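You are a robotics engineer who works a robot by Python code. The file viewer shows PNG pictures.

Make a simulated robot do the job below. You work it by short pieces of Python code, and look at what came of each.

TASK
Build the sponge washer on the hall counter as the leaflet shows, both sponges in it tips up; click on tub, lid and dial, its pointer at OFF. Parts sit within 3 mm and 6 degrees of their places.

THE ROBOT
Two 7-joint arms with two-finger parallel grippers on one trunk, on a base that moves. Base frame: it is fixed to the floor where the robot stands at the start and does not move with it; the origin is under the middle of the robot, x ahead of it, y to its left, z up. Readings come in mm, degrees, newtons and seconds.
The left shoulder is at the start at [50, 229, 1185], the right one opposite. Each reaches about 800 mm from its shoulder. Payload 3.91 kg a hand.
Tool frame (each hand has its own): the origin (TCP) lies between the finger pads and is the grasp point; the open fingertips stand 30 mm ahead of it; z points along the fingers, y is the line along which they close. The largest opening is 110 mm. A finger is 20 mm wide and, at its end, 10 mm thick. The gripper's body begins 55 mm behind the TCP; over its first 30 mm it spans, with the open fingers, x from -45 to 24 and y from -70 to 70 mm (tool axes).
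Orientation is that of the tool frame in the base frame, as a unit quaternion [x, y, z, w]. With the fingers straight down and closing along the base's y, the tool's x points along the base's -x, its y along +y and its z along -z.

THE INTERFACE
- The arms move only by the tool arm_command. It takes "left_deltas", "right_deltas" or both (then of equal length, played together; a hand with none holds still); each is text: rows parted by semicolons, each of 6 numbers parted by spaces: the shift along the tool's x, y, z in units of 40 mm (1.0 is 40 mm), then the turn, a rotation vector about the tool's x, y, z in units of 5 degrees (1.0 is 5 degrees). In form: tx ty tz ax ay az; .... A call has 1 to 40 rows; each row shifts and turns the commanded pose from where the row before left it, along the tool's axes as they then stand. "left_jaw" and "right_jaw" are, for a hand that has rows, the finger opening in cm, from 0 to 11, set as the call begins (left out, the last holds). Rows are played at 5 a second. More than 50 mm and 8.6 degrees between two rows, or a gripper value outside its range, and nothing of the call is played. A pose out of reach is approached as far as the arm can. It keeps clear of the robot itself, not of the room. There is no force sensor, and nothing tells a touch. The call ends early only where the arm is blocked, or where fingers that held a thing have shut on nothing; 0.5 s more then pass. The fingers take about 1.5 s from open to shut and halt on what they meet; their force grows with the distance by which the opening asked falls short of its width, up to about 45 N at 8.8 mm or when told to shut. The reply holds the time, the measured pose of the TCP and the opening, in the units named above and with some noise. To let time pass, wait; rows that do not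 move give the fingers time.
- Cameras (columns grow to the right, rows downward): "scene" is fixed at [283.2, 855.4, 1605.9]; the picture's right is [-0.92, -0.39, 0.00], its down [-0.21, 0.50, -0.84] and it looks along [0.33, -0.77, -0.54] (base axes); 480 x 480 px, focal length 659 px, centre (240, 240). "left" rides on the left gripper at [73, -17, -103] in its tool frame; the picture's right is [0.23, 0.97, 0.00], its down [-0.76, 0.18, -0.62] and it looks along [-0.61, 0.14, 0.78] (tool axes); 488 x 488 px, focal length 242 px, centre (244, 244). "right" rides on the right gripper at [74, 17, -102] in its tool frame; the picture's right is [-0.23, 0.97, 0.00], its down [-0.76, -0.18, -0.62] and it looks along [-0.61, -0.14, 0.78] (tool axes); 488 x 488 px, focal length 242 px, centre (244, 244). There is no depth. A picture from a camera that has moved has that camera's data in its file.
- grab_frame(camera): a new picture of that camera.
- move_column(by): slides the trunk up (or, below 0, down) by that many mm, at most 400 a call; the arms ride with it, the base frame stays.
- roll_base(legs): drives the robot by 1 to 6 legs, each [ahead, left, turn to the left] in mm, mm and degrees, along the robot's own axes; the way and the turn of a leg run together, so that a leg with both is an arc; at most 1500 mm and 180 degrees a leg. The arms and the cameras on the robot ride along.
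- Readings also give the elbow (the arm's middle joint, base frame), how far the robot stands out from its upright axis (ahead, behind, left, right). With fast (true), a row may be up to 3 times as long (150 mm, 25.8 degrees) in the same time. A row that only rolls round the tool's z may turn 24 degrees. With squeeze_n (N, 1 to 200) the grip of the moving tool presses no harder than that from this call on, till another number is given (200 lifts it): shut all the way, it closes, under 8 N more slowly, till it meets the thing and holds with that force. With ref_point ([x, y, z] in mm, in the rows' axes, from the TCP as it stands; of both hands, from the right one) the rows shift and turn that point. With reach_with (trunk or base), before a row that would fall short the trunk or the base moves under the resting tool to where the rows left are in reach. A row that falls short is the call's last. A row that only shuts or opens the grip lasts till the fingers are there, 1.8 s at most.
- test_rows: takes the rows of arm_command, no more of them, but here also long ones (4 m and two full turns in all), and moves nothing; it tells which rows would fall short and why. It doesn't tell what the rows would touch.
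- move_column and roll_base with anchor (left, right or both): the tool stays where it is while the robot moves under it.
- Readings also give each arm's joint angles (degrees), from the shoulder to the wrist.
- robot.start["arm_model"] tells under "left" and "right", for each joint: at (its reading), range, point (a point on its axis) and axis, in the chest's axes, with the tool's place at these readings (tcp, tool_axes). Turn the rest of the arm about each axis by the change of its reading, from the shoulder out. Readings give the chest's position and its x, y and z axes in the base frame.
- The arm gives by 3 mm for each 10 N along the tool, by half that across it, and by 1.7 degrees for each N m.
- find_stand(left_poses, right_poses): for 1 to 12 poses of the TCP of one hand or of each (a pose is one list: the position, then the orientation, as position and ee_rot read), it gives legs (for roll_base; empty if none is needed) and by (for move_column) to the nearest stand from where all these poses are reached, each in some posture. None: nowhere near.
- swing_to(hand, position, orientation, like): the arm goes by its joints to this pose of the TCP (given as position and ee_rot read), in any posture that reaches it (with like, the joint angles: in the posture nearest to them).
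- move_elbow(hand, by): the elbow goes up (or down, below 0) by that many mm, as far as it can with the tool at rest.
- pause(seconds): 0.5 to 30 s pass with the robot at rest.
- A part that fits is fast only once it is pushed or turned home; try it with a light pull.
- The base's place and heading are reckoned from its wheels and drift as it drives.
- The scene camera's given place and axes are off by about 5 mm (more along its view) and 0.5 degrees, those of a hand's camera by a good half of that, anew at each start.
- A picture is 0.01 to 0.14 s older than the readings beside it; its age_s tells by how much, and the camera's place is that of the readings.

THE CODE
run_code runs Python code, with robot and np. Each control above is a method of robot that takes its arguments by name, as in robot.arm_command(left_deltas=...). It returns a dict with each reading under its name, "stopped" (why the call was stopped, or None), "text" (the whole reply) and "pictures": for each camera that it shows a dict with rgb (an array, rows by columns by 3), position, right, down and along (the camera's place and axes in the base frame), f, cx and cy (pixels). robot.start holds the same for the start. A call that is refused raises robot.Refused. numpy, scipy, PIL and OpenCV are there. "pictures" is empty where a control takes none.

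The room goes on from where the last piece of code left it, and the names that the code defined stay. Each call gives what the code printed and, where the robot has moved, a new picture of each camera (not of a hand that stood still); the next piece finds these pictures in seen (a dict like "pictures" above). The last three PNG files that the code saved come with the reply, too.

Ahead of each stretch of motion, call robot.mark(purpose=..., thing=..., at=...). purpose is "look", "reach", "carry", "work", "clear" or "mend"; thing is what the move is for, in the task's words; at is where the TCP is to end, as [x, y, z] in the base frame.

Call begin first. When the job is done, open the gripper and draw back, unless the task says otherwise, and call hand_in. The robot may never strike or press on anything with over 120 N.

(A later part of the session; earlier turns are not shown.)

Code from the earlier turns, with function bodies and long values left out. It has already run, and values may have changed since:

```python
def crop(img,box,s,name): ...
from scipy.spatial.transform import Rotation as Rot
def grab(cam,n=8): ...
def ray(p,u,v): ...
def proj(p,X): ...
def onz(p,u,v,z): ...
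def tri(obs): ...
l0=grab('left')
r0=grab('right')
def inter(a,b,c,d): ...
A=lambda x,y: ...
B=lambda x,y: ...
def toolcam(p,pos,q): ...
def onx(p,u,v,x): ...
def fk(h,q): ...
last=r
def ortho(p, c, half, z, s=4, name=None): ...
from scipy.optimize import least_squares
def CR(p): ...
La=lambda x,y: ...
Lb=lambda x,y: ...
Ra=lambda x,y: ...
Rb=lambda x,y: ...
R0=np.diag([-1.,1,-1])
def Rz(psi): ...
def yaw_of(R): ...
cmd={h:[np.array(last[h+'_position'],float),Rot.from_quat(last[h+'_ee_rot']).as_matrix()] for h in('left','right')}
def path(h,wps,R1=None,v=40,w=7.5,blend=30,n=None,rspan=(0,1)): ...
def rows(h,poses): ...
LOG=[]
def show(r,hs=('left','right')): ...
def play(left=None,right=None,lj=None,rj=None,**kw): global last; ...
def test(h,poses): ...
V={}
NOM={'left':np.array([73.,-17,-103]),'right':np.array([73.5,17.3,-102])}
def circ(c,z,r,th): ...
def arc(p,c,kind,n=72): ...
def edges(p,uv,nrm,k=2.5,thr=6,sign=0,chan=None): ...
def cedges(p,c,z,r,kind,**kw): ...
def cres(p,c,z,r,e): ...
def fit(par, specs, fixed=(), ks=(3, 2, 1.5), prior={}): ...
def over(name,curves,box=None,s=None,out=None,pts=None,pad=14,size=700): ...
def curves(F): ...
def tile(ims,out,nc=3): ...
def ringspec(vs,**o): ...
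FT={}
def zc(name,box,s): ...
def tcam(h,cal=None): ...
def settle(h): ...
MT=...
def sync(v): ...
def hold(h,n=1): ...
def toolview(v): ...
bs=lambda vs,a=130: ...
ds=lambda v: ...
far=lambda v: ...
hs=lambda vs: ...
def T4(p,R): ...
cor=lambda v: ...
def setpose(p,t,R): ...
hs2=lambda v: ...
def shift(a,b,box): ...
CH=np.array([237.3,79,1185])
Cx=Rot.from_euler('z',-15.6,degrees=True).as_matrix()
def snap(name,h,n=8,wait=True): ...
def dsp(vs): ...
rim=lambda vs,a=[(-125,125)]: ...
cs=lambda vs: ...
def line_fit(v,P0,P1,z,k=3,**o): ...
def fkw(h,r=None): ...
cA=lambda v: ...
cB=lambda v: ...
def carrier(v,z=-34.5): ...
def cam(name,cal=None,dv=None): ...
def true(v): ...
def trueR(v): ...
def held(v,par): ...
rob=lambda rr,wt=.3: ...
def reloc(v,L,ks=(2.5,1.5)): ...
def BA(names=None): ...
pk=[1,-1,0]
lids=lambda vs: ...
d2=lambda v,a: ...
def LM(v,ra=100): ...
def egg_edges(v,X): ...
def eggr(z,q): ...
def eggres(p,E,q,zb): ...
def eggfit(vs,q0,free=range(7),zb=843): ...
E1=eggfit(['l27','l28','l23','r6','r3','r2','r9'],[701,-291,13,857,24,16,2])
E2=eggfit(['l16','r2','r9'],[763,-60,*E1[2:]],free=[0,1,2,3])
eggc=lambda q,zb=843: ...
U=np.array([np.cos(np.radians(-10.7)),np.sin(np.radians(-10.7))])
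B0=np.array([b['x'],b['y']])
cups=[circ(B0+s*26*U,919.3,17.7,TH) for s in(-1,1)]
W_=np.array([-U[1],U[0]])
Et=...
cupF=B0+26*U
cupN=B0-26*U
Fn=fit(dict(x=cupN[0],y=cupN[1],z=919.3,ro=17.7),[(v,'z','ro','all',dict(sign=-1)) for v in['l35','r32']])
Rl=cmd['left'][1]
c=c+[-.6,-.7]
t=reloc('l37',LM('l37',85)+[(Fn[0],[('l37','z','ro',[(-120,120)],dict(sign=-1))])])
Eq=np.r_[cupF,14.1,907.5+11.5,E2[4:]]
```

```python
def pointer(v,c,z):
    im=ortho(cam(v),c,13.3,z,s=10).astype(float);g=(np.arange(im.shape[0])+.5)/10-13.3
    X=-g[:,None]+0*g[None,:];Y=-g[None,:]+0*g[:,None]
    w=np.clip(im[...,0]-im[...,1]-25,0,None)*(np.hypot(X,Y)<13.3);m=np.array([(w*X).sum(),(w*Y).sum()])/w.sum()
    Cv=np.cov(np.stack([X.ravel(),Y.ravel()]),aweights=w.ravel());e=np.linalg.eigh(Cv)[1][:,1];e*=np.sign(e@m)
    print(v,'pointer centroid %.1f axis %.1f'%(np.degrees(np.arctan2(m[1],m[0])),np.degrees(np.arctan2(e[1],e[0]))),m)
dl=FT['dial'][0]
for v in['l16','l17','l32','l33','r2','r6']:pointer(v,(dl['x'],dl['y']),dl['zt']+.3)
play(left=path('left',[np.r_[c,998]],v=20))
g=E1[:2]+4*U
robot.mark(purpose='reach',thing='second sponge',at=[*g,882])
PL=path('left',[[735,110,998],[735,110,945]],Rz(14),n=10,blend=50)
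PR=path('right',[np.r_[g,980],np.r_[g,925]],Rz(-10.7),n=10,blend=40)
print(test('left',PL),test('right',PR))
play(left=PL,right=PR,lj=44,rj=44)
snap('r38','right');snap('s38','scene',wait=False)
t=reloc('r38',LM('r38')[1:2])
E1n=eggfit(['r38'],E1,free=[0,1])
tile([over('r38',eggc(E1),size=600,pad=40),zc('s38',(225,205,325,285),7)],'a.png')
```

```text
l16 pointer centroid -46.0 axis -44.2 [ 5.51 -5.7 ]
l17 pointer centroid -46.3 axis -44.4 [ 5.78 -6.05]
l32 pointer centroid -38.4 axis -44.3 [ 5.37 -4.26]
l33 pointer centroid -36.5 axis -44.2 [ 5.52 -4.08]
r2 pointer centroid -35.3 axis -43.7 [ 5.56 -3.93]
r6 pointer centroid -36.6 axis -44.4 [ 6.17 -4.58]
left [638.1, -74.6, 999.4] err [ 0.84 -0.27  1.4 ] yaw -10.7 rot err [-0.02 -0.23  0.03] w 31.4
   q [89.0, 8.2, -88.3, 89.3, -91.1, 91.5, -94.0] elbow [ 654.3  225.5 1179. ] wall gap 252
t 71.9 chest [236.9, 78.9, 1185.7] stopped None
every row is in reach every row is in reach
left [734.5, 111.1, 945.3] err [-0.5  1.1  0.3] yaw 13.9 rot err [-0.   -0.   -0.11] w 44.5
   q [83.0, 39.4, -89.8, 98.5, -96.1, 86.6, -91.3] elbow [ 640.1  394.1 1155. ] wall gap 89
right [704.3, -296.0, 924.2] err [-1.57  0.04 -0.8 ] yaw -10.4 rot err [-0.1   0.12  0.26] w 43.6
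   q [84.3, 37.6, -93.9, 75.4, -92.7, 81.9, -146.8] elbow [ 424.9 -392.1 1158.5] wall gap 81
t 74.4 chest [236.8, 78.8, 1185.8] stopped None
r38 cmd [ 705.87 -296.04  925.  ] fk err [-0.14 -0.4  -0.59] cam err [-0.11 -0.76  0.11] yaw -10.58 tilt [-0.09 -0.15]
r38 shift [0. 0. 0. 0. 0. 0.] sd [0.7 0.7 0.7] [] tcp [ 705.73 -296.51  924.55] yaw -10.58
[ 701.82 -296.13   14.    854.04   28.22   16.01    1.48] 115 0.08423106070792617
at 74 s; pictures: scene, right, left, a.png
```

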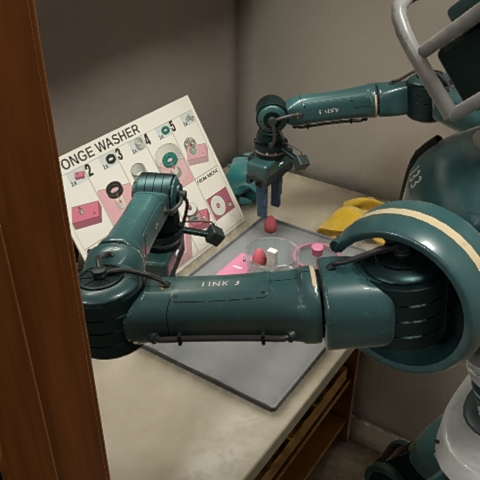

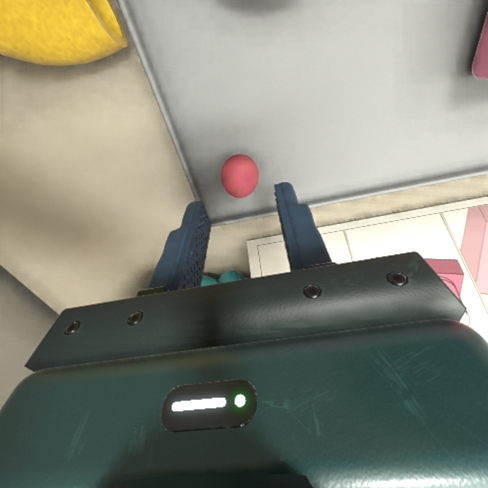

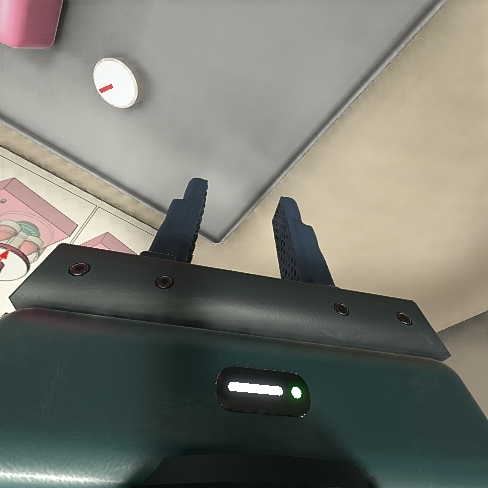

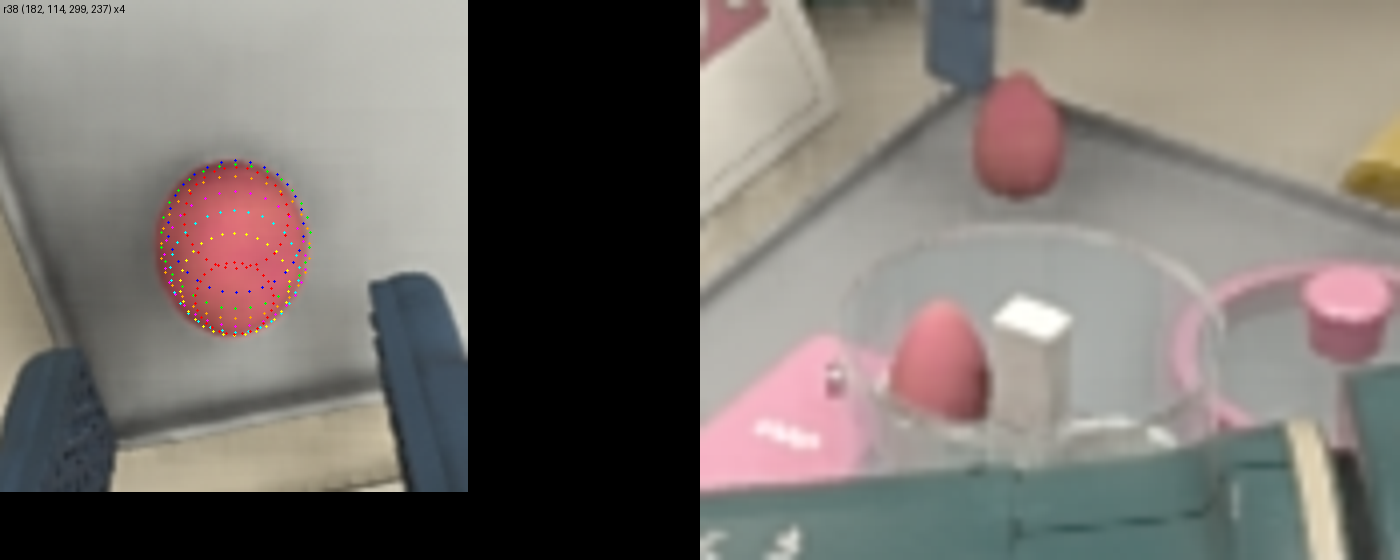

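```python
play(right=path('right',[np.r_[g+[0,-.3],882]],v=14))
snap('r39','right');t=true('r39')
E1n=eggfit(['r39'],E1,free=[0,1]);eggfit(['r39'],E1,free=[0,1,3])
o=E1n[:2]-t[:2];print('along',o@U,'across',o@W_)
if -6<o@U<-2.5 and abs(o@W_)<1.2 and 880.5<t[2]<883.5:
    play(right=hold('right'),rj=0,squeeze_n=8)
    snap('r40','right')
    tv=toolview('r40')
    Et=eggfit([tv],[-4,0,14.0,854.1-t[2],*E1[4:]],free=[0,1],zb=843-t[2])
    tile([over('r39',eggc(E1n),size=700,pad=30),over(tv,eggc(Et,843-t[2]),size=700,pad=30)],'a.png')
```

```text
right [705.6, -297.7, 881.8] err [-0.27 -1.36 -0.2 ] yaw -10.4 rot err [-0.11  0.01  0.26] w 43.6
   q [80.2, 36.2, -95.0, 72.5, -94.6, 77.5, -147.9] elbow [ 426.1 -383.6 1140.7] wall gap 90
t 75.9 chest [236.9, 78.8, 1185.8] stopped None
r39 cmd [ 705.87 -296.34  882.  ] fk err [ 0.62 -0.93 -0.03] cam err [-0.34 -0.6  -0.48] yaw -10.52 tilt [-0.06 -0.1 ]
[ 701.66 -295.74   14.    854.04   28.22   16.01    1.48] 146 0.08025779396810215
[ 701.42 -295.64   14.    854.55   28.22   16.01    1.48] 146 0.0870338422087471
along -4.835930144244028 across 0.5668520110213319
right [705.6, -297.5, 881.8] err [-0.27 -1.16 -0.2 ] yaw -10.4 rot err [-0.11  0.01  0.26] w 27.1
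   q [80.2, 36.2, -95.0, 72.5, -94.6, 77.5, -147.8] elbow [ 426.1 -383.6 1140.7] wall gap 90
t 77.5 chest [236.8, 78.8, 1185.7] stopped None
r40 cmd [ 705.87 -296.34  882.  ] fk err [ 0.62 -0.93 -0.08] cam err [-0.31 -0.5  -0.46] yaw -10.56 tilt [-0.06 -0.1 ]
[ -4.89  -0.27  14.   -27.78  28.22  16.01   1.48] 146 0.10768941942633845
at 78 s; pictures: scene, right, a.png
```

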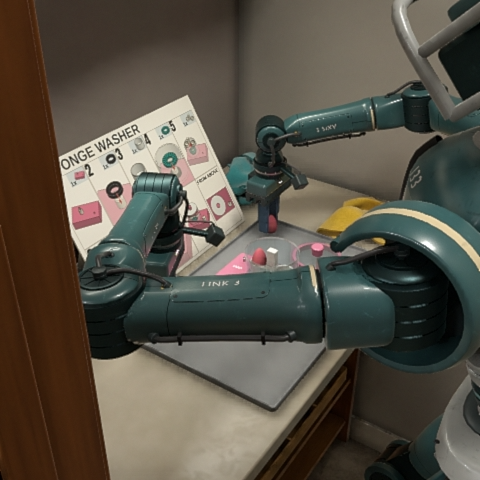

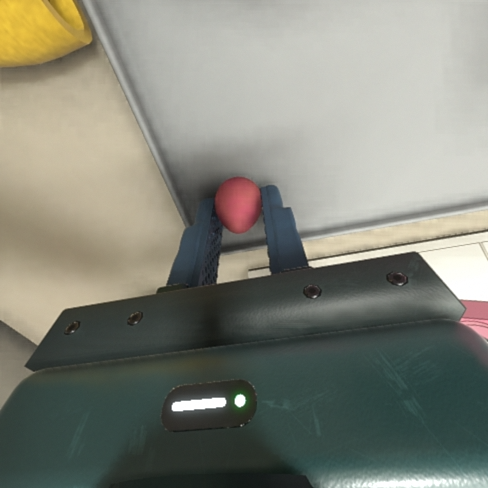

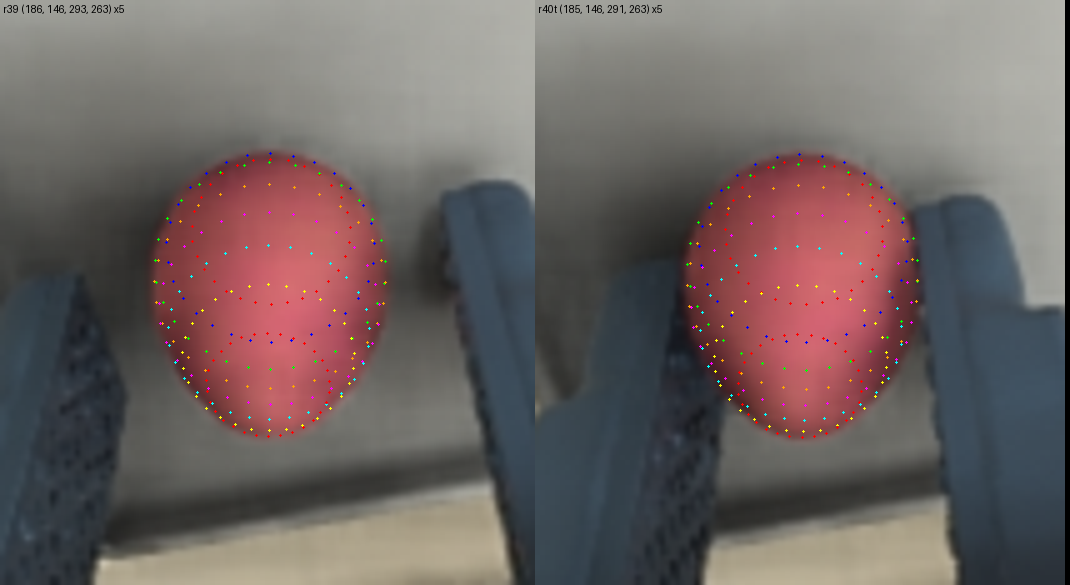

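```python
cupN=np.array([590.4,-65.4]);SP=dict(x=-4.9,y=-.25)
c=cupN+4.9*U+.25*W_
robot.mark(purpose='carry',thing='second sponge',at=[*c,951])
P_=path('right',[np.r_[cmd['right'][0][:2],950],[645,-170,1010],np.r_[c,1010],np.r_[c,986]],Rz(-10.8),v=30,blend=35)
print(test('right',P_))
play(right=P_)
snap('r41','right');t=reloc('r41',LM('r41'))
print('sponge',held('r41',SP)(-39,1).mean(0),'cup',cupN)
over('r41',cups+curves(FT['rim'])+[true('r41')+x@(trueR('r41')@R0).T for x in eggc(Et,-39)],size=1100,out='a.png');
```

```text
every row is in reach
right [597.5, -67.7, 985.7] err [ 2.24 -1.64 -0.3 ] yaw -10.4 rot err [-0.1   0.12  0.36] w 27.1
   q [91.5, 24.3, -93.4, 109.4, -89.6, 87.2, -99.9] elbow [ 474.3 -338.3 1193.1] wall gap 143
t 80.9 chest [237.5, 78.9, 1184.5] stopped None
r41 cmd [595.26 -66.06 986.  ] fk err [ 2.75  0.17 -0.82] cam err [ 2.81 -0.07  0.97] yaw -10.56 tilt [-0.14 -0.17]
r41 shift [-0.42  0.37  0.31  0.   -0.02 -0.03] sd [0.14 0.11 0.13] [(23, 0.17), (100, 0.12), (72, 0.13)] tcp [597.6  -65.57 985.85] yaw -10.59
sponge [592.66 -65.02 946.86] cup [590.4 -65.4]
at 81 s; pictures: scene, right, a.png
```

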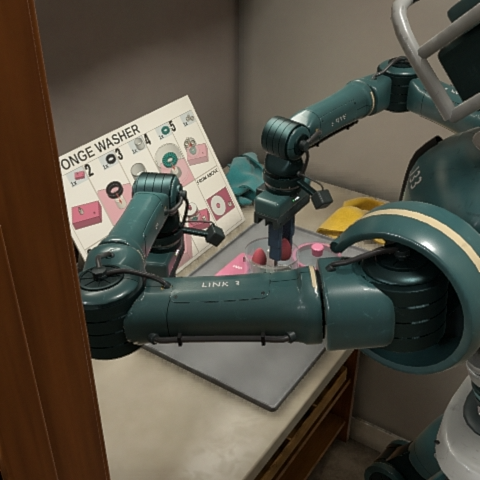

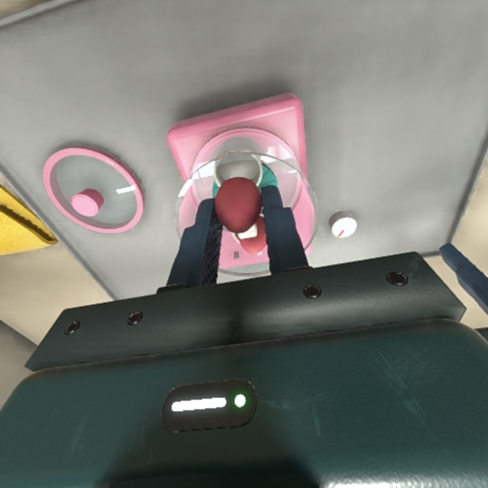

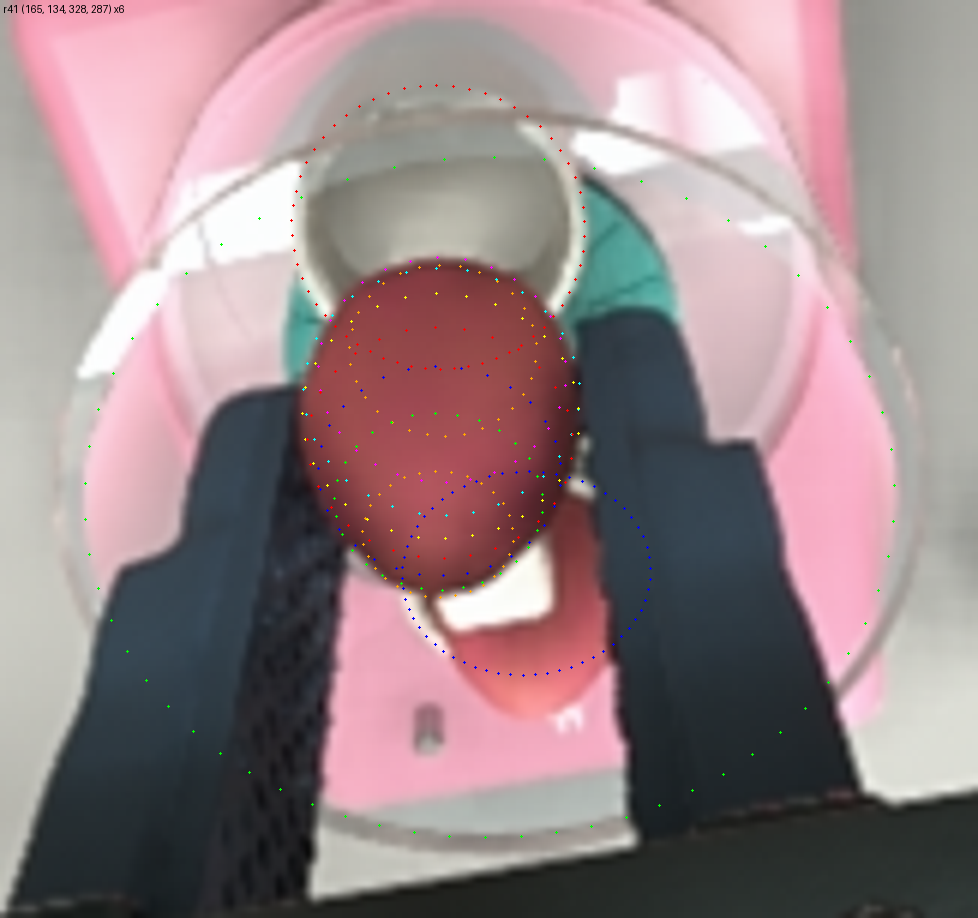

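```python
c=c+[-1.7,-.3];Rr=cmd['right'][1]
play(right=[(np.r_[c,z],Rr) for z in(984,978,970,963,959.5)])
snap('r42','right');t=reloc('r42',LM('r42',90))
e=cupN-held('r42',SP)(-39,1).mean(0)[:2];print('err',e)
if np.linalg.norm(e)<2:
    c=c+e*.9;dz=959.5-t[2]
    play(right=[(np.r_[c,z],Rr) for z in(958,955,951.7+dz)])
    snap('r43','right');t=reloc('r43',LM('r43',85))
    print('sponge',held('r43',SP)(-39,1).mean(0),'cup',cupN)
    over('r43',cups+curves(FT['rim'])+[true('r43')+x@(trueR('r43')@R0).T for x in eggc(Et,-39)],size=1200,out='a.png')
```

```text
right [594.9, -66.9, 957.7] err [ 1.34 -0.54 -1.8 ] yaw -10.4 rot err [-0.11  0.01  0.36] w 27.1
   q [88.9, 24.6, -95.5, 109.9, -92.9, 85.0, -99.5] elbow [ 471.6 -341.5 1178.2] wall gap 139
t 82.3 chest [237.5, 78.8, 1184.5] stopped None
r42 cmd [593.56 -66.36 959.5 ] fk err [ 0.9  -0.7  -0.78] cam err [ 1.73 -0.22 -0.3 ] yaw -10.57 tilt [-0.05 -0.15]
r42 shift [-0.25  0.25  0.83  0.02  0.05 -0.05] sd [0.11 0.1  0.12] [(21, 0.34), (101, 0.12), (71, 0.13)] tcp [594.38 -66.72 959.65] yaw -10.62
err [0.95 0.75]
right [594.3, -66.3, 952.0] err [-0.12 -0.61  0.45] yaw -10.4 rot err [-0.11  0.01  0.36] w 27.1
   q [88.3, 24.2, -96.0, 109.5, -93.7, 84.4, -99.5] elbow [ 472.5 -337.9 1173.5] wall gap 143
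t 83.2 chest [237.4, 78.9, 1184.5] stopped None
r43 cmd [594.42 -65.69 951.55] fk err [0.98 0.42 0.92] cam err [-0.   -0.45  1.91] yaw -10.53 tilt [-0.02 -0.17]
r43 shift [-0.14  0.22  0.4   0.03  0.02 -0.06] sd [0.12 0.09 0.11] [(19, 0.31), (101, 0.12), (71, 0.12)] tcp [595.06 -65.22 953.06] yaw -10.60
sponge [590.18 -64.66 914.06] cup [590.4 -65.4]
at 83 s; pictures: scene, right, a.png
```

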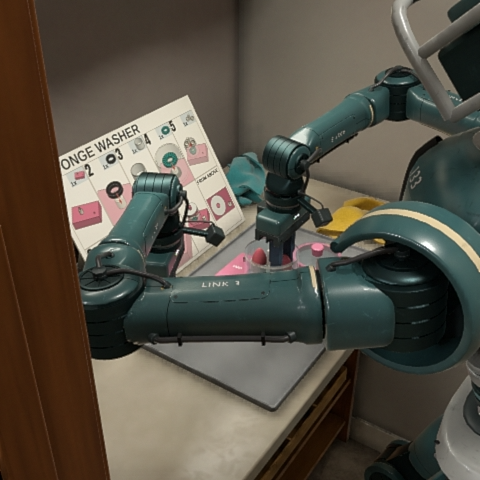

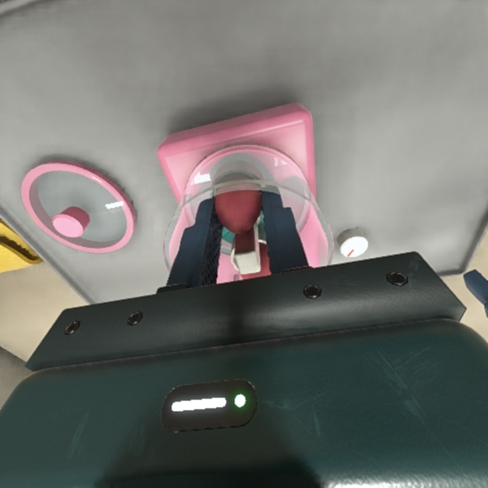

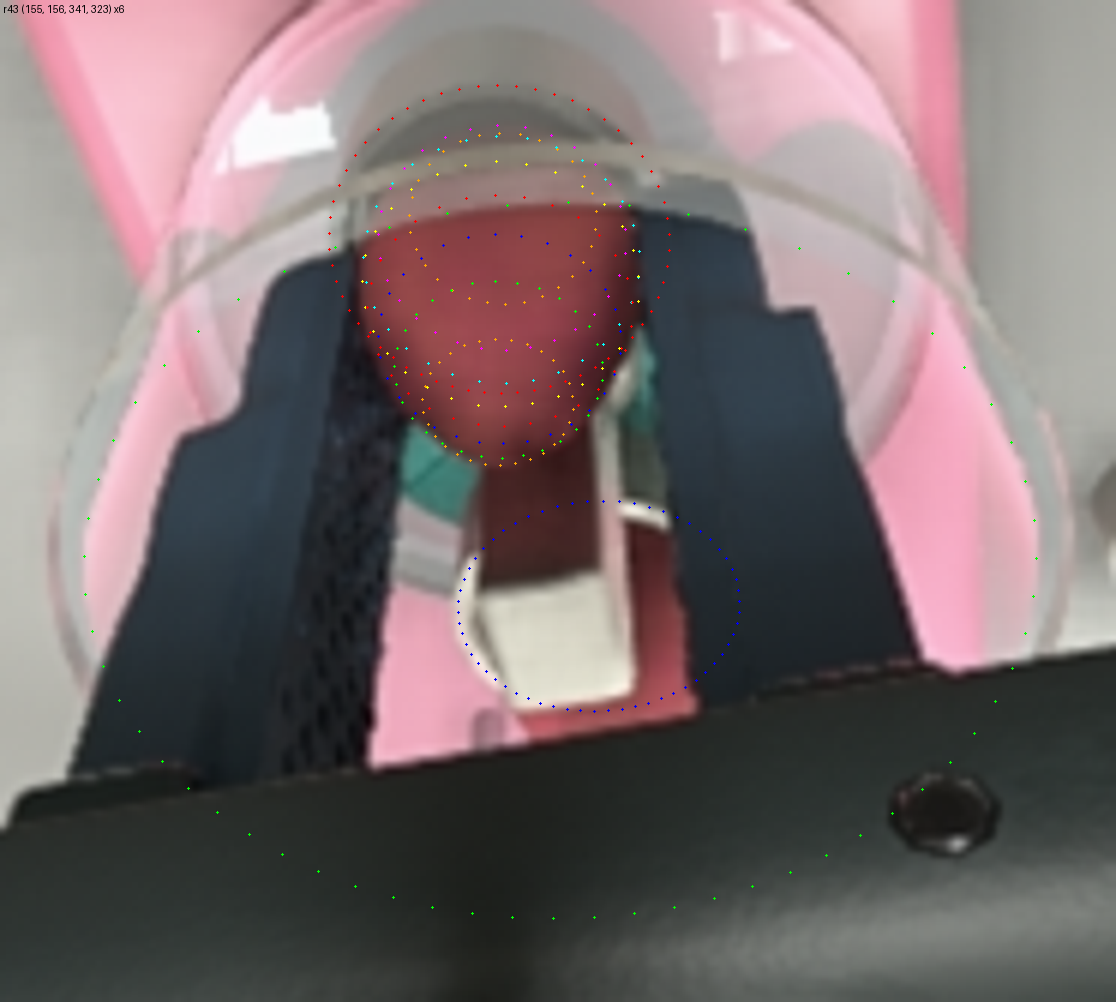

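```python
robot.mark(purpose='clear',thing='second sponge',at=[*c,1002])
play(right=hold('right'),rj=31.5)
snap('r44','right')
if last['right_gripper_width']>30:
    play(right=path('right',[np.r_[c,1002]],v=20))
snap('r45','right');snap('s45','scene',wait=False);t=reloc('r45',LM('r45'))
EF=np.r_[cupF-[.25,.25],14.05,907.5+11.3,E2[4:]];EN=np.r_[cupN,EF[2:]]
tile([over('r45',eggc(EF,907.5)+eggc(EN,907.5)+cups,size=900),zc('s45',(235,215,315,285),10)],'a.png')
for nm,p,h in[('l0',l0,'left'),('r0',r0,'right')]:
    q=dict(p);q['h']=h;R=CR(q)@MT[h].T;setpose(q,q['position']-R@NOM[h],R);V[nm]=q
tile([zc('l0',(40,0,100,70),10),zc('r0',(125,0,195,150),5),zc('r1',(90,0,170,90),8)],'b.png')
```

```text
right [594.3, -66.2, 951.9] err [-0.12 -0.51  0.35] yaw -11.1 rot err [-0.23  0.02 -0.34] w 31.1
   q [88.3, 24.2, -96.0, 109.5, -93.8, 84.4, -98.9] elbow [ 472.5 -337.9 1173.5] wall gap 143
t 83.7 chest [237.4, 78.9, 1184.5] stopped None
r44 cmd [594.42 -65.69 951.55] fk err [1.29 0.31 0.92] cam err [0.38 1.57 0.81] yaw -11.13 tilt [ 0.   -0.18]
right [595.0, -65.2, 1001.4] err [ 0.58  0.49 -0.6 ] yaw -11.1 rot err [-0.23  0.02 -0.34] w 31.2
   q [92.8, 24.6, -91.6, 110.1, -87.8, 88.9, -99.0] elbow [ 472.3 -340.3 1194.8] wall gap 141
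t 84.9 chest [237.5, 78.8, 1184.5] stopped None
r45 cmd [ 594.42  -65.69 1002.  ] fk err [ 1.   -0.03  0.43] cam err [ 0.27  0.09 -0.45] yaw -11.12 tilt [-0.02 -0.18]
r45 shift [-0.43  0.48  0.39  0.03 -0.    0.01] sd [0.16 0.13 0.15] [(22, 0.23), (100, 0.12), (72, 0.13)] tcp [ 594.84  -65.21 1002.64] yaw -11.11
at 85 s; pictures: scene, right, a.png, b.png
```

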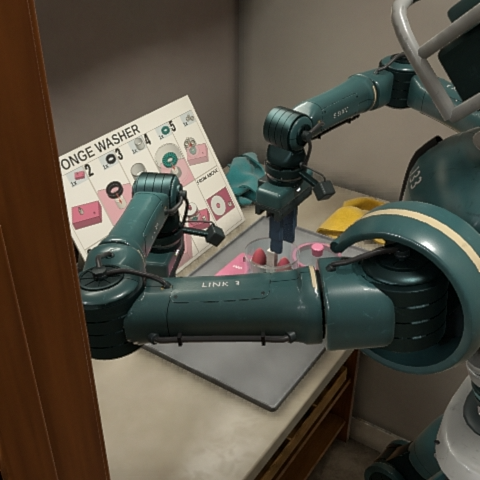

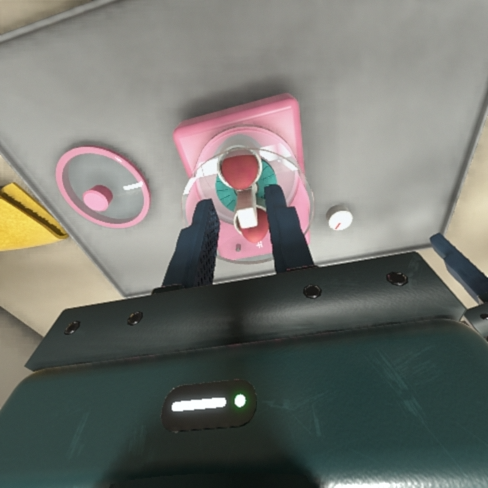

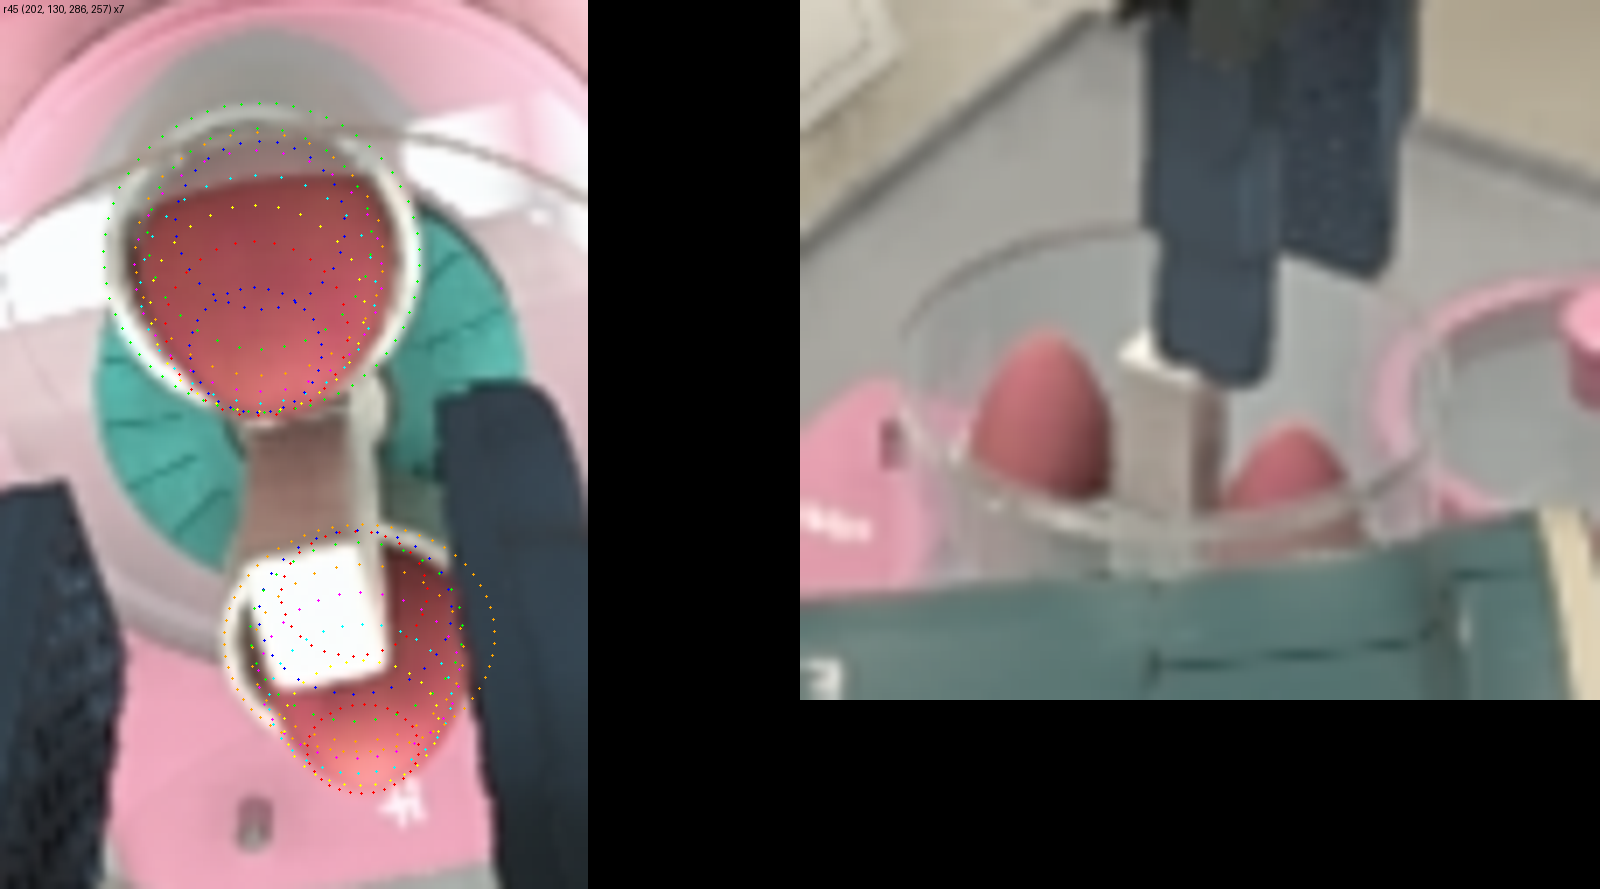

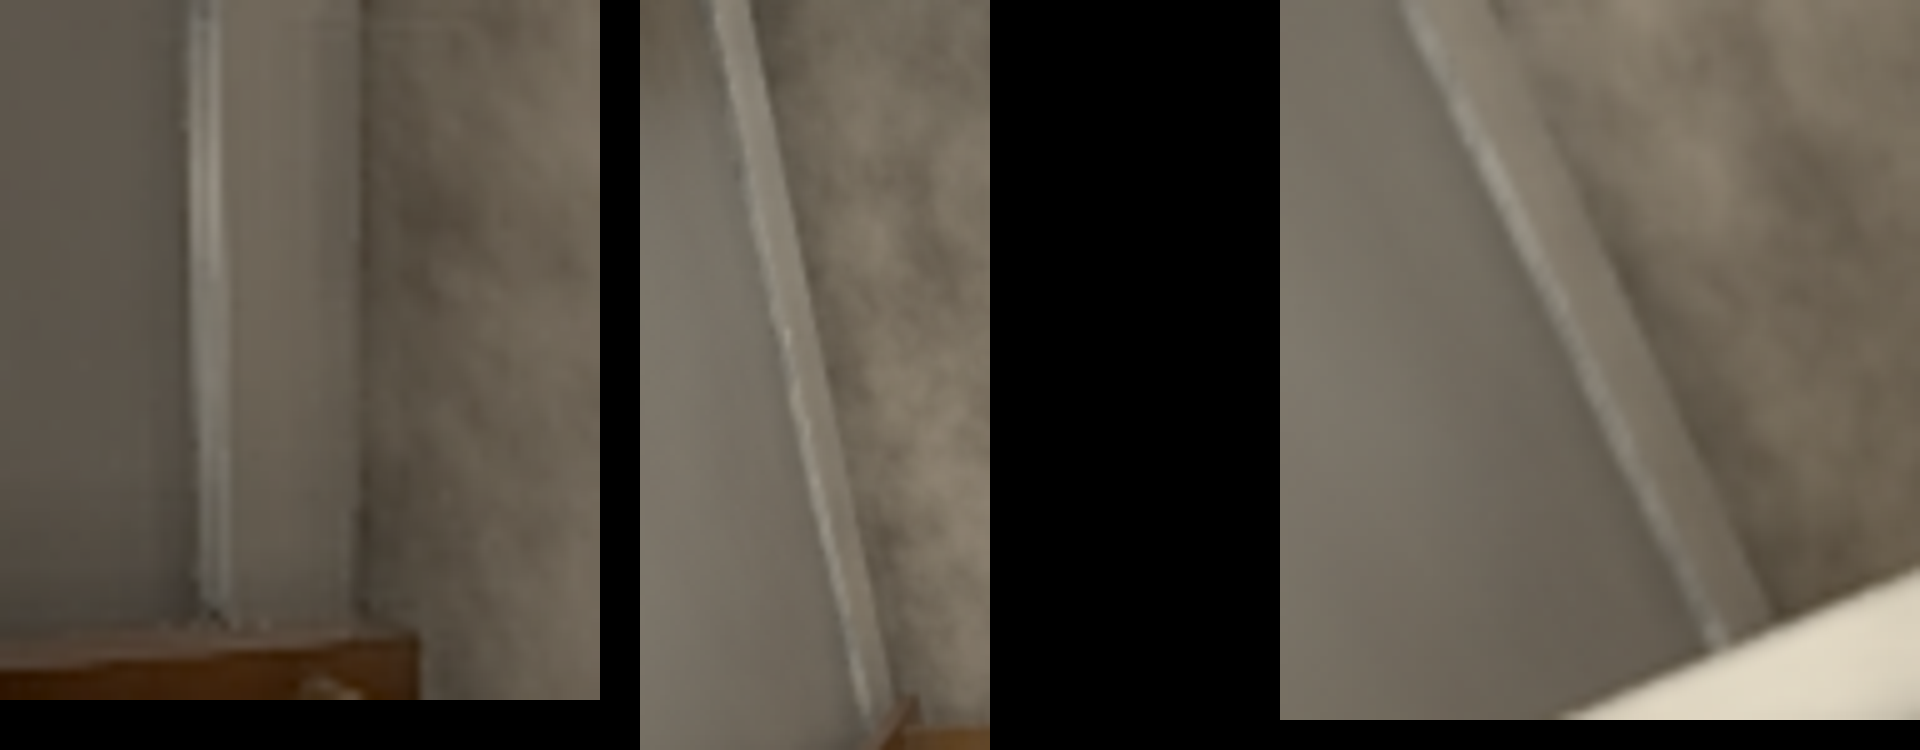

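```python
for z in(100,115,130):
    print(z,[round(float(onz(cam(v),*q,z)[:2]@W_),1) for v,q in[('l0',(58.8,5)),('l0',(59.8,58)),('r0',(125+70/5,0)),('r0',(125+225/5,144)),('r1',(90+120/8,0)),('r1',(90+428/8,81))]])
print('floor',[round(float(onz(cam(v),*q,0)[:2]@W_),1) for v,q in[('l0',(76,5)),('l0',(75.5,58)),('r0',(125+112/5,0)),('r0',(125+252/5,139)),('r1',(90+208/8,0)),('r1',(90+495/8,77))]])
print('counter end',onz(cam('r1'),29,132,838)[:2]@W_,onz(cam('r9'),0,100,838)[:2]@W_,'model wall',-467*.983)
print([(r['stands out'][3],round(float(-(np.array(r['right_elbow'])[:2]-[235.3,78.3])@Cx[:2,1]),0)) for c_,r in LOG[::5]])
def ik(h,p,R,q0,ez=None):
    def f(q):
        t,Q,pts,ax=fk(h,q);t=Cx@t+CH;e=Cx@pts[3]+CH
        return np.r_[t-p,300*Rot.from_matrix(Cx@Q@R.T).as_rotvec(),e[2]-ez]
    q=least_squares(f,q0).x;return q,Cx@fk(h,q)[2][3]+CH
for p_,ez in[([575.4,-227.2,1000],1194),([575.4,-227.2,930],1165),([575.4,-227.2,887],1145),([575.4,-227.2,887],1070)]:
    q,e=ik('right',np.array(p_),Rz(-11),np.array(last['right_joint angles']),ez);print(q.round(),e,e[:2]@W_)
```

```text
100 [-444.2, -445.3, -441.3, -445.7, -445.0, -447.9]
115 [-436.1, -437.1, -436.8, -441.1, -439.8, -442.7]
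130 [-427.9, -429.0, -432.3, -436.6, -434.7, -437.5]
floor [-440.3, -440.8, -438.9, -442.4, -439.4, -439.0]
counter end -431.546506283671 -460.0471350925225 model wall -459.061
[(440.0, 378.0), (390.0, 328.0), (486.0, 423.0), (486.0, 423.0), (486.0, 422.0), (486.0, 422.0), (486.0, 421.0), (486.0, 421.0), (486.0, 421.0), (460.0, 394.0), (394.0, 339.0)]
[  93.   52.  -92.  116.  -89.   89. -121.] [ 358.12 -435.06 1194.  ] -361.0058635949573
[  85.   52.  -97.  114.  -97.   82. -121.] [ 360.92 -433.13 1165.  ] -358.58721264960394
[  80.   51.  -98.  112. -102.   78. -121.] [ 363.64 -429.6  1145.  ] -354.61403455859056
[  56.   49.  -69.  112. -112.   93. -126.] [ 342.99 -417.91 1070.  ] -346.96439042370105
at 85 s; pictures: none, as the robot has not moved
```

```python
L=FT['lid'][0];g=np.array([L['x'],L['y']])
robot.mark(purpose='reach',thing='lid',at=[*g,889])
P_=path('right',[[585,-150,1002],np.r_[g,960],np.r_[g,925]],Rz(-11),v=26,blend=35)
print(test('right',P_))
play(right=P_,rj=42)
print(last['stands out'],np.array(last['right_elbow'])[:2]@W_)
snap('r46','right');snap('s46','scene',wait=False)
t=reloc('r46',[(FT['lid'][0],[('r46','zi','ri',[(-100,100)],dict(sign=1,chan=pk,thr=10))])])
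kn=lambda vs:[s for v in vs for s in[(v,'zt','r',[(-180,-100),(100,180)],dict(sign=-1,chan=pk,thr=10)),(v,'zb','rb',[(-50,50)],dict(sign=-1,chan=pk,thr=8))]]
FK=fit(dict(x=g[0],y=g[1],zt=875,r=12.3,zb=855,rb=11),kn(['r6','r41','r42','r45','l27','l28','l23','l19','l35']),ks=(4,2,1.5))
tile([over('r46',curves(FK)+curves(FT['lid']),size=800),over('l28',curves(FK),size=500),over('r42',curves(FK),size=500)],'a.png')
crop(V['s46']['rgb'],(225,220,315,290),11,'b.png')
```

```text
every row is in reach
right [575.5, -228.4, 925.8] err [ 0.14 -1.21  0.8 ] yaw -11.1 rot err [-0.23  0.02 -0.14] w 42.1
   q [84.4, 51.5, -97.0, 113.9, -97.9, 81.2, -121.3] elbow [ 359.3 -431.3 1167.1] wall gap 30
t 87.5 chest [236.1, 79.1, 1188.0] stopped None
[519.0, 295.0, 471.0, 522.0] -357.09088424122336
r46 cmd [ 575.36 -227.19  925.  ] fk err [ 0.12 -0.55 -0.67] cam err [ 0.52 -0.61  0.28] yaw -11.06 tilt [-0.05 -0.15]
r46 shift [-0.5   0.44  0.71  0.01  0.01  0.  ] sd [0.13 0.16 0.54] [(31, 0.12)] tcp [ 575.06 -227.31  925.23] yaw -11.06
{'x': 575.33, 'y': -226.55, 'zt': 876.37, 'r': 12.44, 'zb': 859.6, 'rb': 10.51} n 440 med res 0.12
at 88 s; pictures: scene, right, a.png, b.png
```

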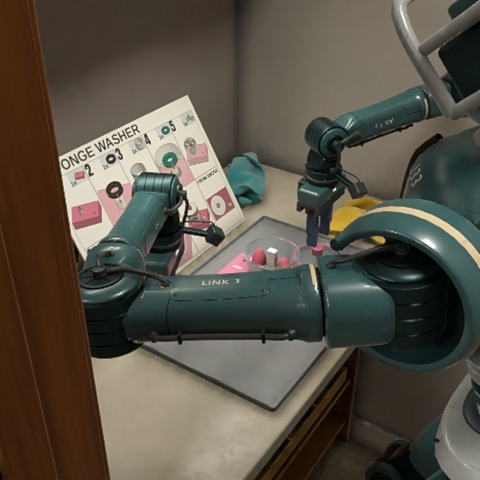

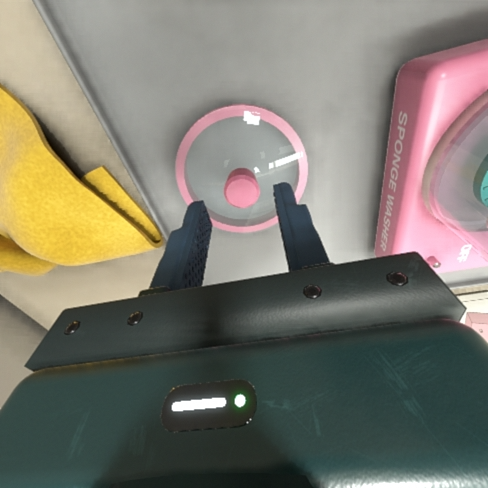

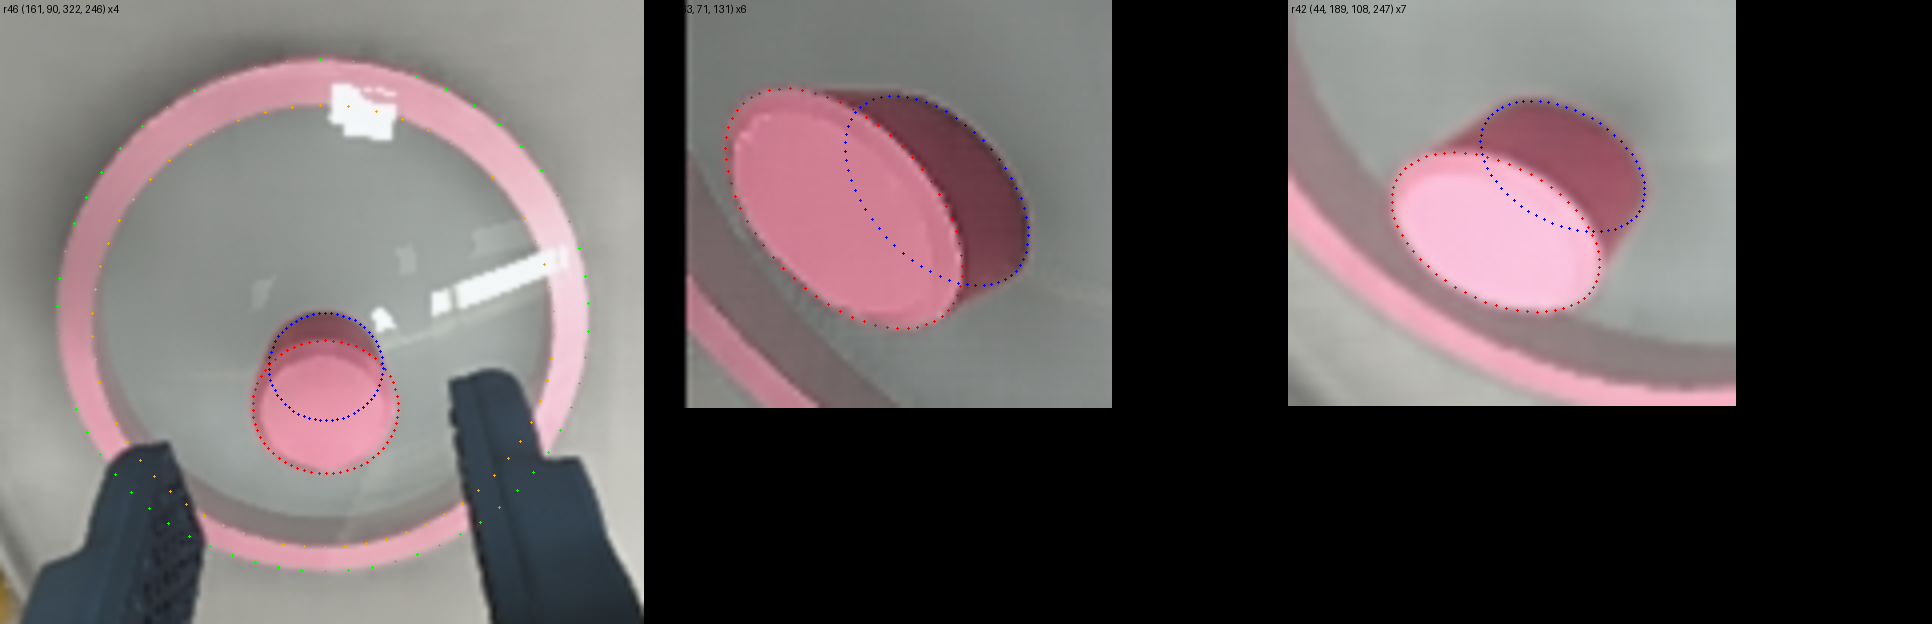

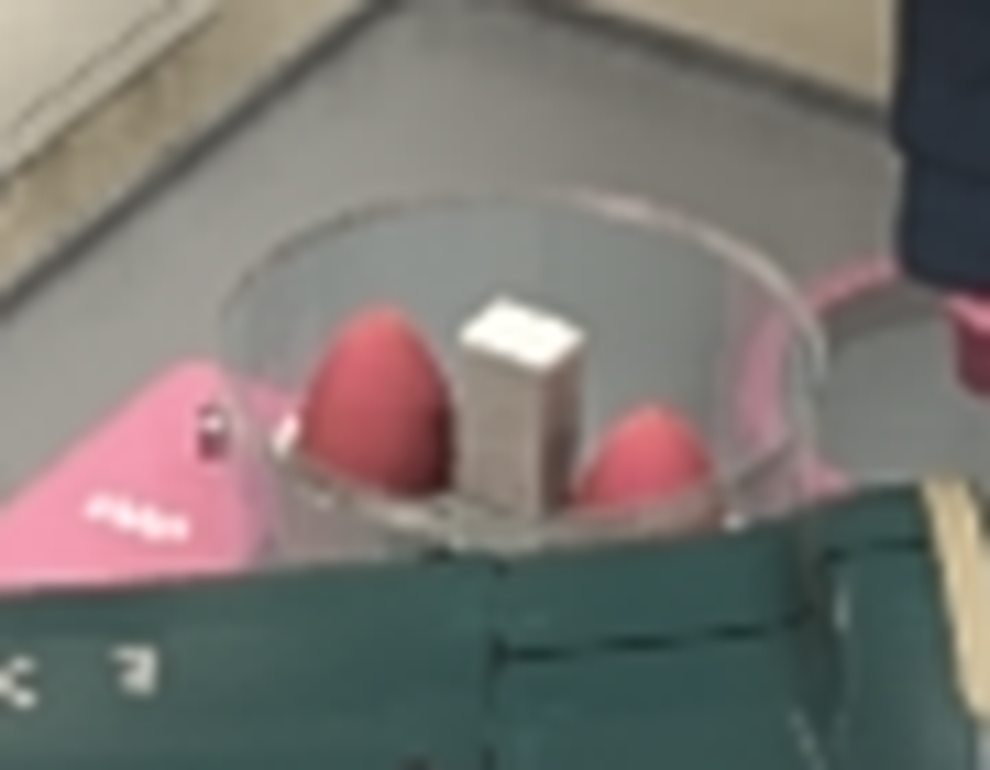

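```python
play(right=path('right',[np.r_[g+[.2,.3],892.5]],v=13))
snap('r47','right')
lin=lambda v:[(v,'zi','ri',[(-95,95)],dict(sign=1,chan=pk,thr=8))]
t=reloc('r47',[(FT['lid'][0],lin('r47')),(FK[0],kn(['r47']))])
if np.linalg.norm(t[:2]-g)<1.5:
    play(right=hold('right'),rj=0,squeeze_n=40)
    snap('r48','right');tz=t[2]
    FL=fit(dict(x=0,y=0,zi=L['zi']-tz,ri=L['ri']),lin(toolview('r48')),fixed=('zi',))
    if 19<last['right_gripper_width']<26:
        c=B0+[.1,0]-(Rz(-11)@R0)[:2,:2]@[FL[0]['x'],FL[0]['y']]-[.8,0]
        robot.mark(purpose='carry',thing='lid',at=[*B0,995])
        play(right=path('right',[np.r_[cmd['right'][0][:2],955],[590,-170,1024],np.r_[c,1024],np.r_[c,1005]],v=26,blend=25))
        snap('r49','right');snap('s49','scene',wait=False)
        FL2=fit(FL[0],[(toolview('r49'),'zi','ri',[(-95,95)],dict(thr=3))],fixed=('zi',))
        reloc('r49',LM('r49')[2:])
        H=held('r49',FL[0])
        tile([over('r49',curves(FT['rim'])+[H(FL[0]['zi'],43.14),H(FL[0]['zi'],49.6)]+cups,size=1100),zc('s49',(230,200,310,285),9)],'a.png')
```

```text
right [575.1, -229.2, 892.8] err [-0.46 -2.31  0.3 ] yaw -11.1 rot err [-0.1   0.13 -0.14] w 42.1
   q [80.8, 50.5, -98.7, 111.8, -101.6, 77.9, -121.4] elbow [ 363.5 -428.4 1150.1] wall gap 34
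t 88.6 chest [236.1, 79.0, 1188.0] stopped None
r47 cmd [ 575.56 -226.89  892.5 ] fk err [ 0.78 -1.74 -1.1 ] cam err [ 0.58 -0.42  0.45] yaw -11.14 tilt [-0.09 -0.17]
r47 shift [-0.17  0.86  1.92 -0.01  0.02 -0.  ] sd [0.09 0.09 0.18] [(35, 0.14), (52, 0.24)] tcp [ 576.12 -227.51  893.63] yaw -11.14
right [576.8, -227.8, 891.7] err [ 1.24 -0.91 -0.8 ] yaw -11.1 rot err [-0.11  0.01 -0.14] w 22.9
   q [80.8, 50.3, -98.7, 111.7, -101.6, 77.9, -121.4] elbow [ 363.2 -430.5 1151.5] wall gap 32
t 89.6 chest [236.1, 79.0, 1188.0] stopped None
r48 cmd [ 575.56 -226.89  892.5 ] fk err [ 1.42 -0.85 -1.18] cam err [ 0.22 -2.03  1.24] yaw -11.10 tilt [-0.07 -0.2 ]
{'x': -1.11, 'y': -0.23, 'zi': -39.11, 'ri': 43.32} n 38 med res 0.10
right [617.7, -69.7, 1003.7] err [ 1.09  0.28 -1.3 ] yaw -11.1 rot err [-0.1   0.13 -0.14] w 22.8
   q [92.7, 23.3, -91.5, 104.6, -87.7, 89.2, -103.2] elbow [ 478.1 -333.2 1197.5] wall gap 149
t 92.7 chest [237.1, 79.3, 1186.0] stopped None
r49 cmd [ 616.61  -69.98 1005.  ] fk err [ 2.44  0.23 -0.9 ] cam err [2.23 0.89 0.34] yaw -11.15 tilt [-0.12 -0.17]
{'x': -1.05, 'y': -0.17, 'zi': -39.11, 'ri': 43.46} n 35 med res 0.14
r49 shift [ 0.04  0.2  -0.06  0.01  0.    0.01] sd [0.42 0.29 0.55] [(72, 0.12)] tcp [ 619.05  -69.42 1004.29] yaw -11.14
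at 93 s; pictures: scene, right
```

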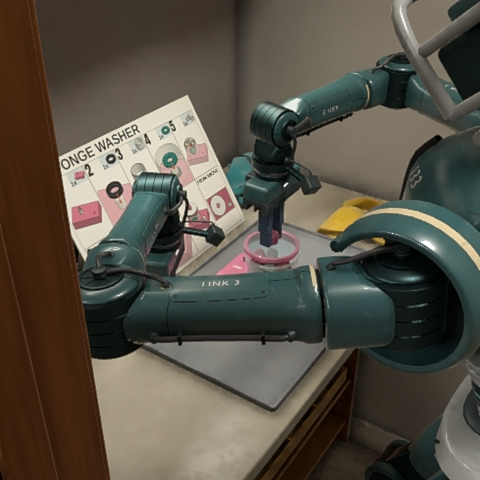

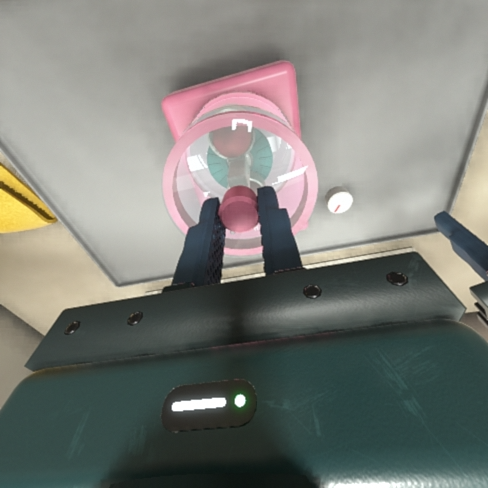

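```python
def base_edges(v):
    out=[]
    for a,b_,n in[((-54,-40),(-54,40),U),((-45,-55.5),(-18,-55.5),W_),((-45,55.5),(-5,55.5),W_)]:
        z=881
        if n is U and (cam(v)['position'][:2]-B0)@U<-60: z=845
        X=line_fit(v,B0+a[0]*U+a[1]*W_,B0+b_[0]*U+b_[1]*W_,z,k=4,chan=[1,-1,0]);out.append((X[:,:2].mean(0)-B0)@n)
    return np.array(out)
for v in['r6','r7','r41','r45','r49']:print(base_edges(v))
F3=fit(dict(x=615.6,y=-70.1,zt=902,ro=28),[('r49','zt','ro',[(-125,-70),(70,125)],dict(sign=1,chan=[1,-.5,-.5],thr=4))],fixed=('zt','ro'))
H=held('r49',FL[0]);print('lid centre',H(-48,1).mean(0),FT['rim'][0])
over('r49',curves(FT['rim'])+[H(FL[0]['zi'],43.14),H(FL[0]['zi'],49.6)]+cups+curves(F3),size=1000,out='a.png');zc('s49',(230,200,310,285),9).save('b.png')
```

```text
r6 angle 79.09 n 25 [557.45 -99.62 881.  ] [572.59 -21.07 881.  ]
r6 angle -10.75 n 40 [ 561.8  -115.41  881.  ] [ 588.33 -120.45  881.  ]
r6 angle -10.85 n 40 [582.17  -7.6  881.  ] [621.46 -15.12 881.  ]
[-52.06 -54.73  54.96]
r7 angle 79.19 n 40 [555.42 -99.23 845.  ] [570.42 -20.65 845.  ]
r7 angle -10.69 n 40 [ 561.83 -115.27  881.  ] [ 588.36 -120.28  881.  ]
r7 angle -10.80 n 40 [582.21  -7.37 881.  ] [621.51 -14.86 881.  ]
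[-54.2  -54.57  55.2 ]
r41 angle 79.21 n 40 [552.42 -98.65 845.  ] [567.4  -20.07 845.  ]
r41 angle -10.96 n 40 [ 561.86 -115.13  881.  ] [ 588.37 -120.27  881.  ]
r41 angle -10.88 n 40 [582.3   -6.92 881.  ] [621.58 -14.48 881.  ]
[-57.27 -54.49  55.63]
r45 angle 79.17 n 40 [552.49 -98.67 845.  ] [567.52 -20.09 845.  ]
r45 angle -10.55 n 40 [ 561.83 -115.26  881.  ] [ 588.37 -120.2   881.  ]
r45 angle -10.98 n 40 [582.32  -6.81 881.  ] [621.59 -14.43 881.  ]
[-57.16 -54.53  55.71]
r49 angle 79.15 n 40 [552.41 -98.66 845.  ] [567.47 -20.09 845.  ]
r49 angle -11.14 n 35 [ 562.   -114.41  881.  ] [ 588.49 -119.63  881.  ]
r49 angle -10.97 n 40 [582.34  -6.71 881.  ] [621.61 -14.33 881.  ]
[-57.23 -53.8   55.81]
{'x': 615.9, 'y': -69.73, 'zt': 902.0, 'ro': 28.0} n 24 med res 0.17
lid centre [617.81 -69.57 956.29] {'x': np.float64(616.4087060439343), 'y': np.float64(-69.94126482549288), 'z': np.float64(950.237119591515), 'r': np.float64(45.956937021913845)}
at 93 s; pictures: a.png, b.png
```

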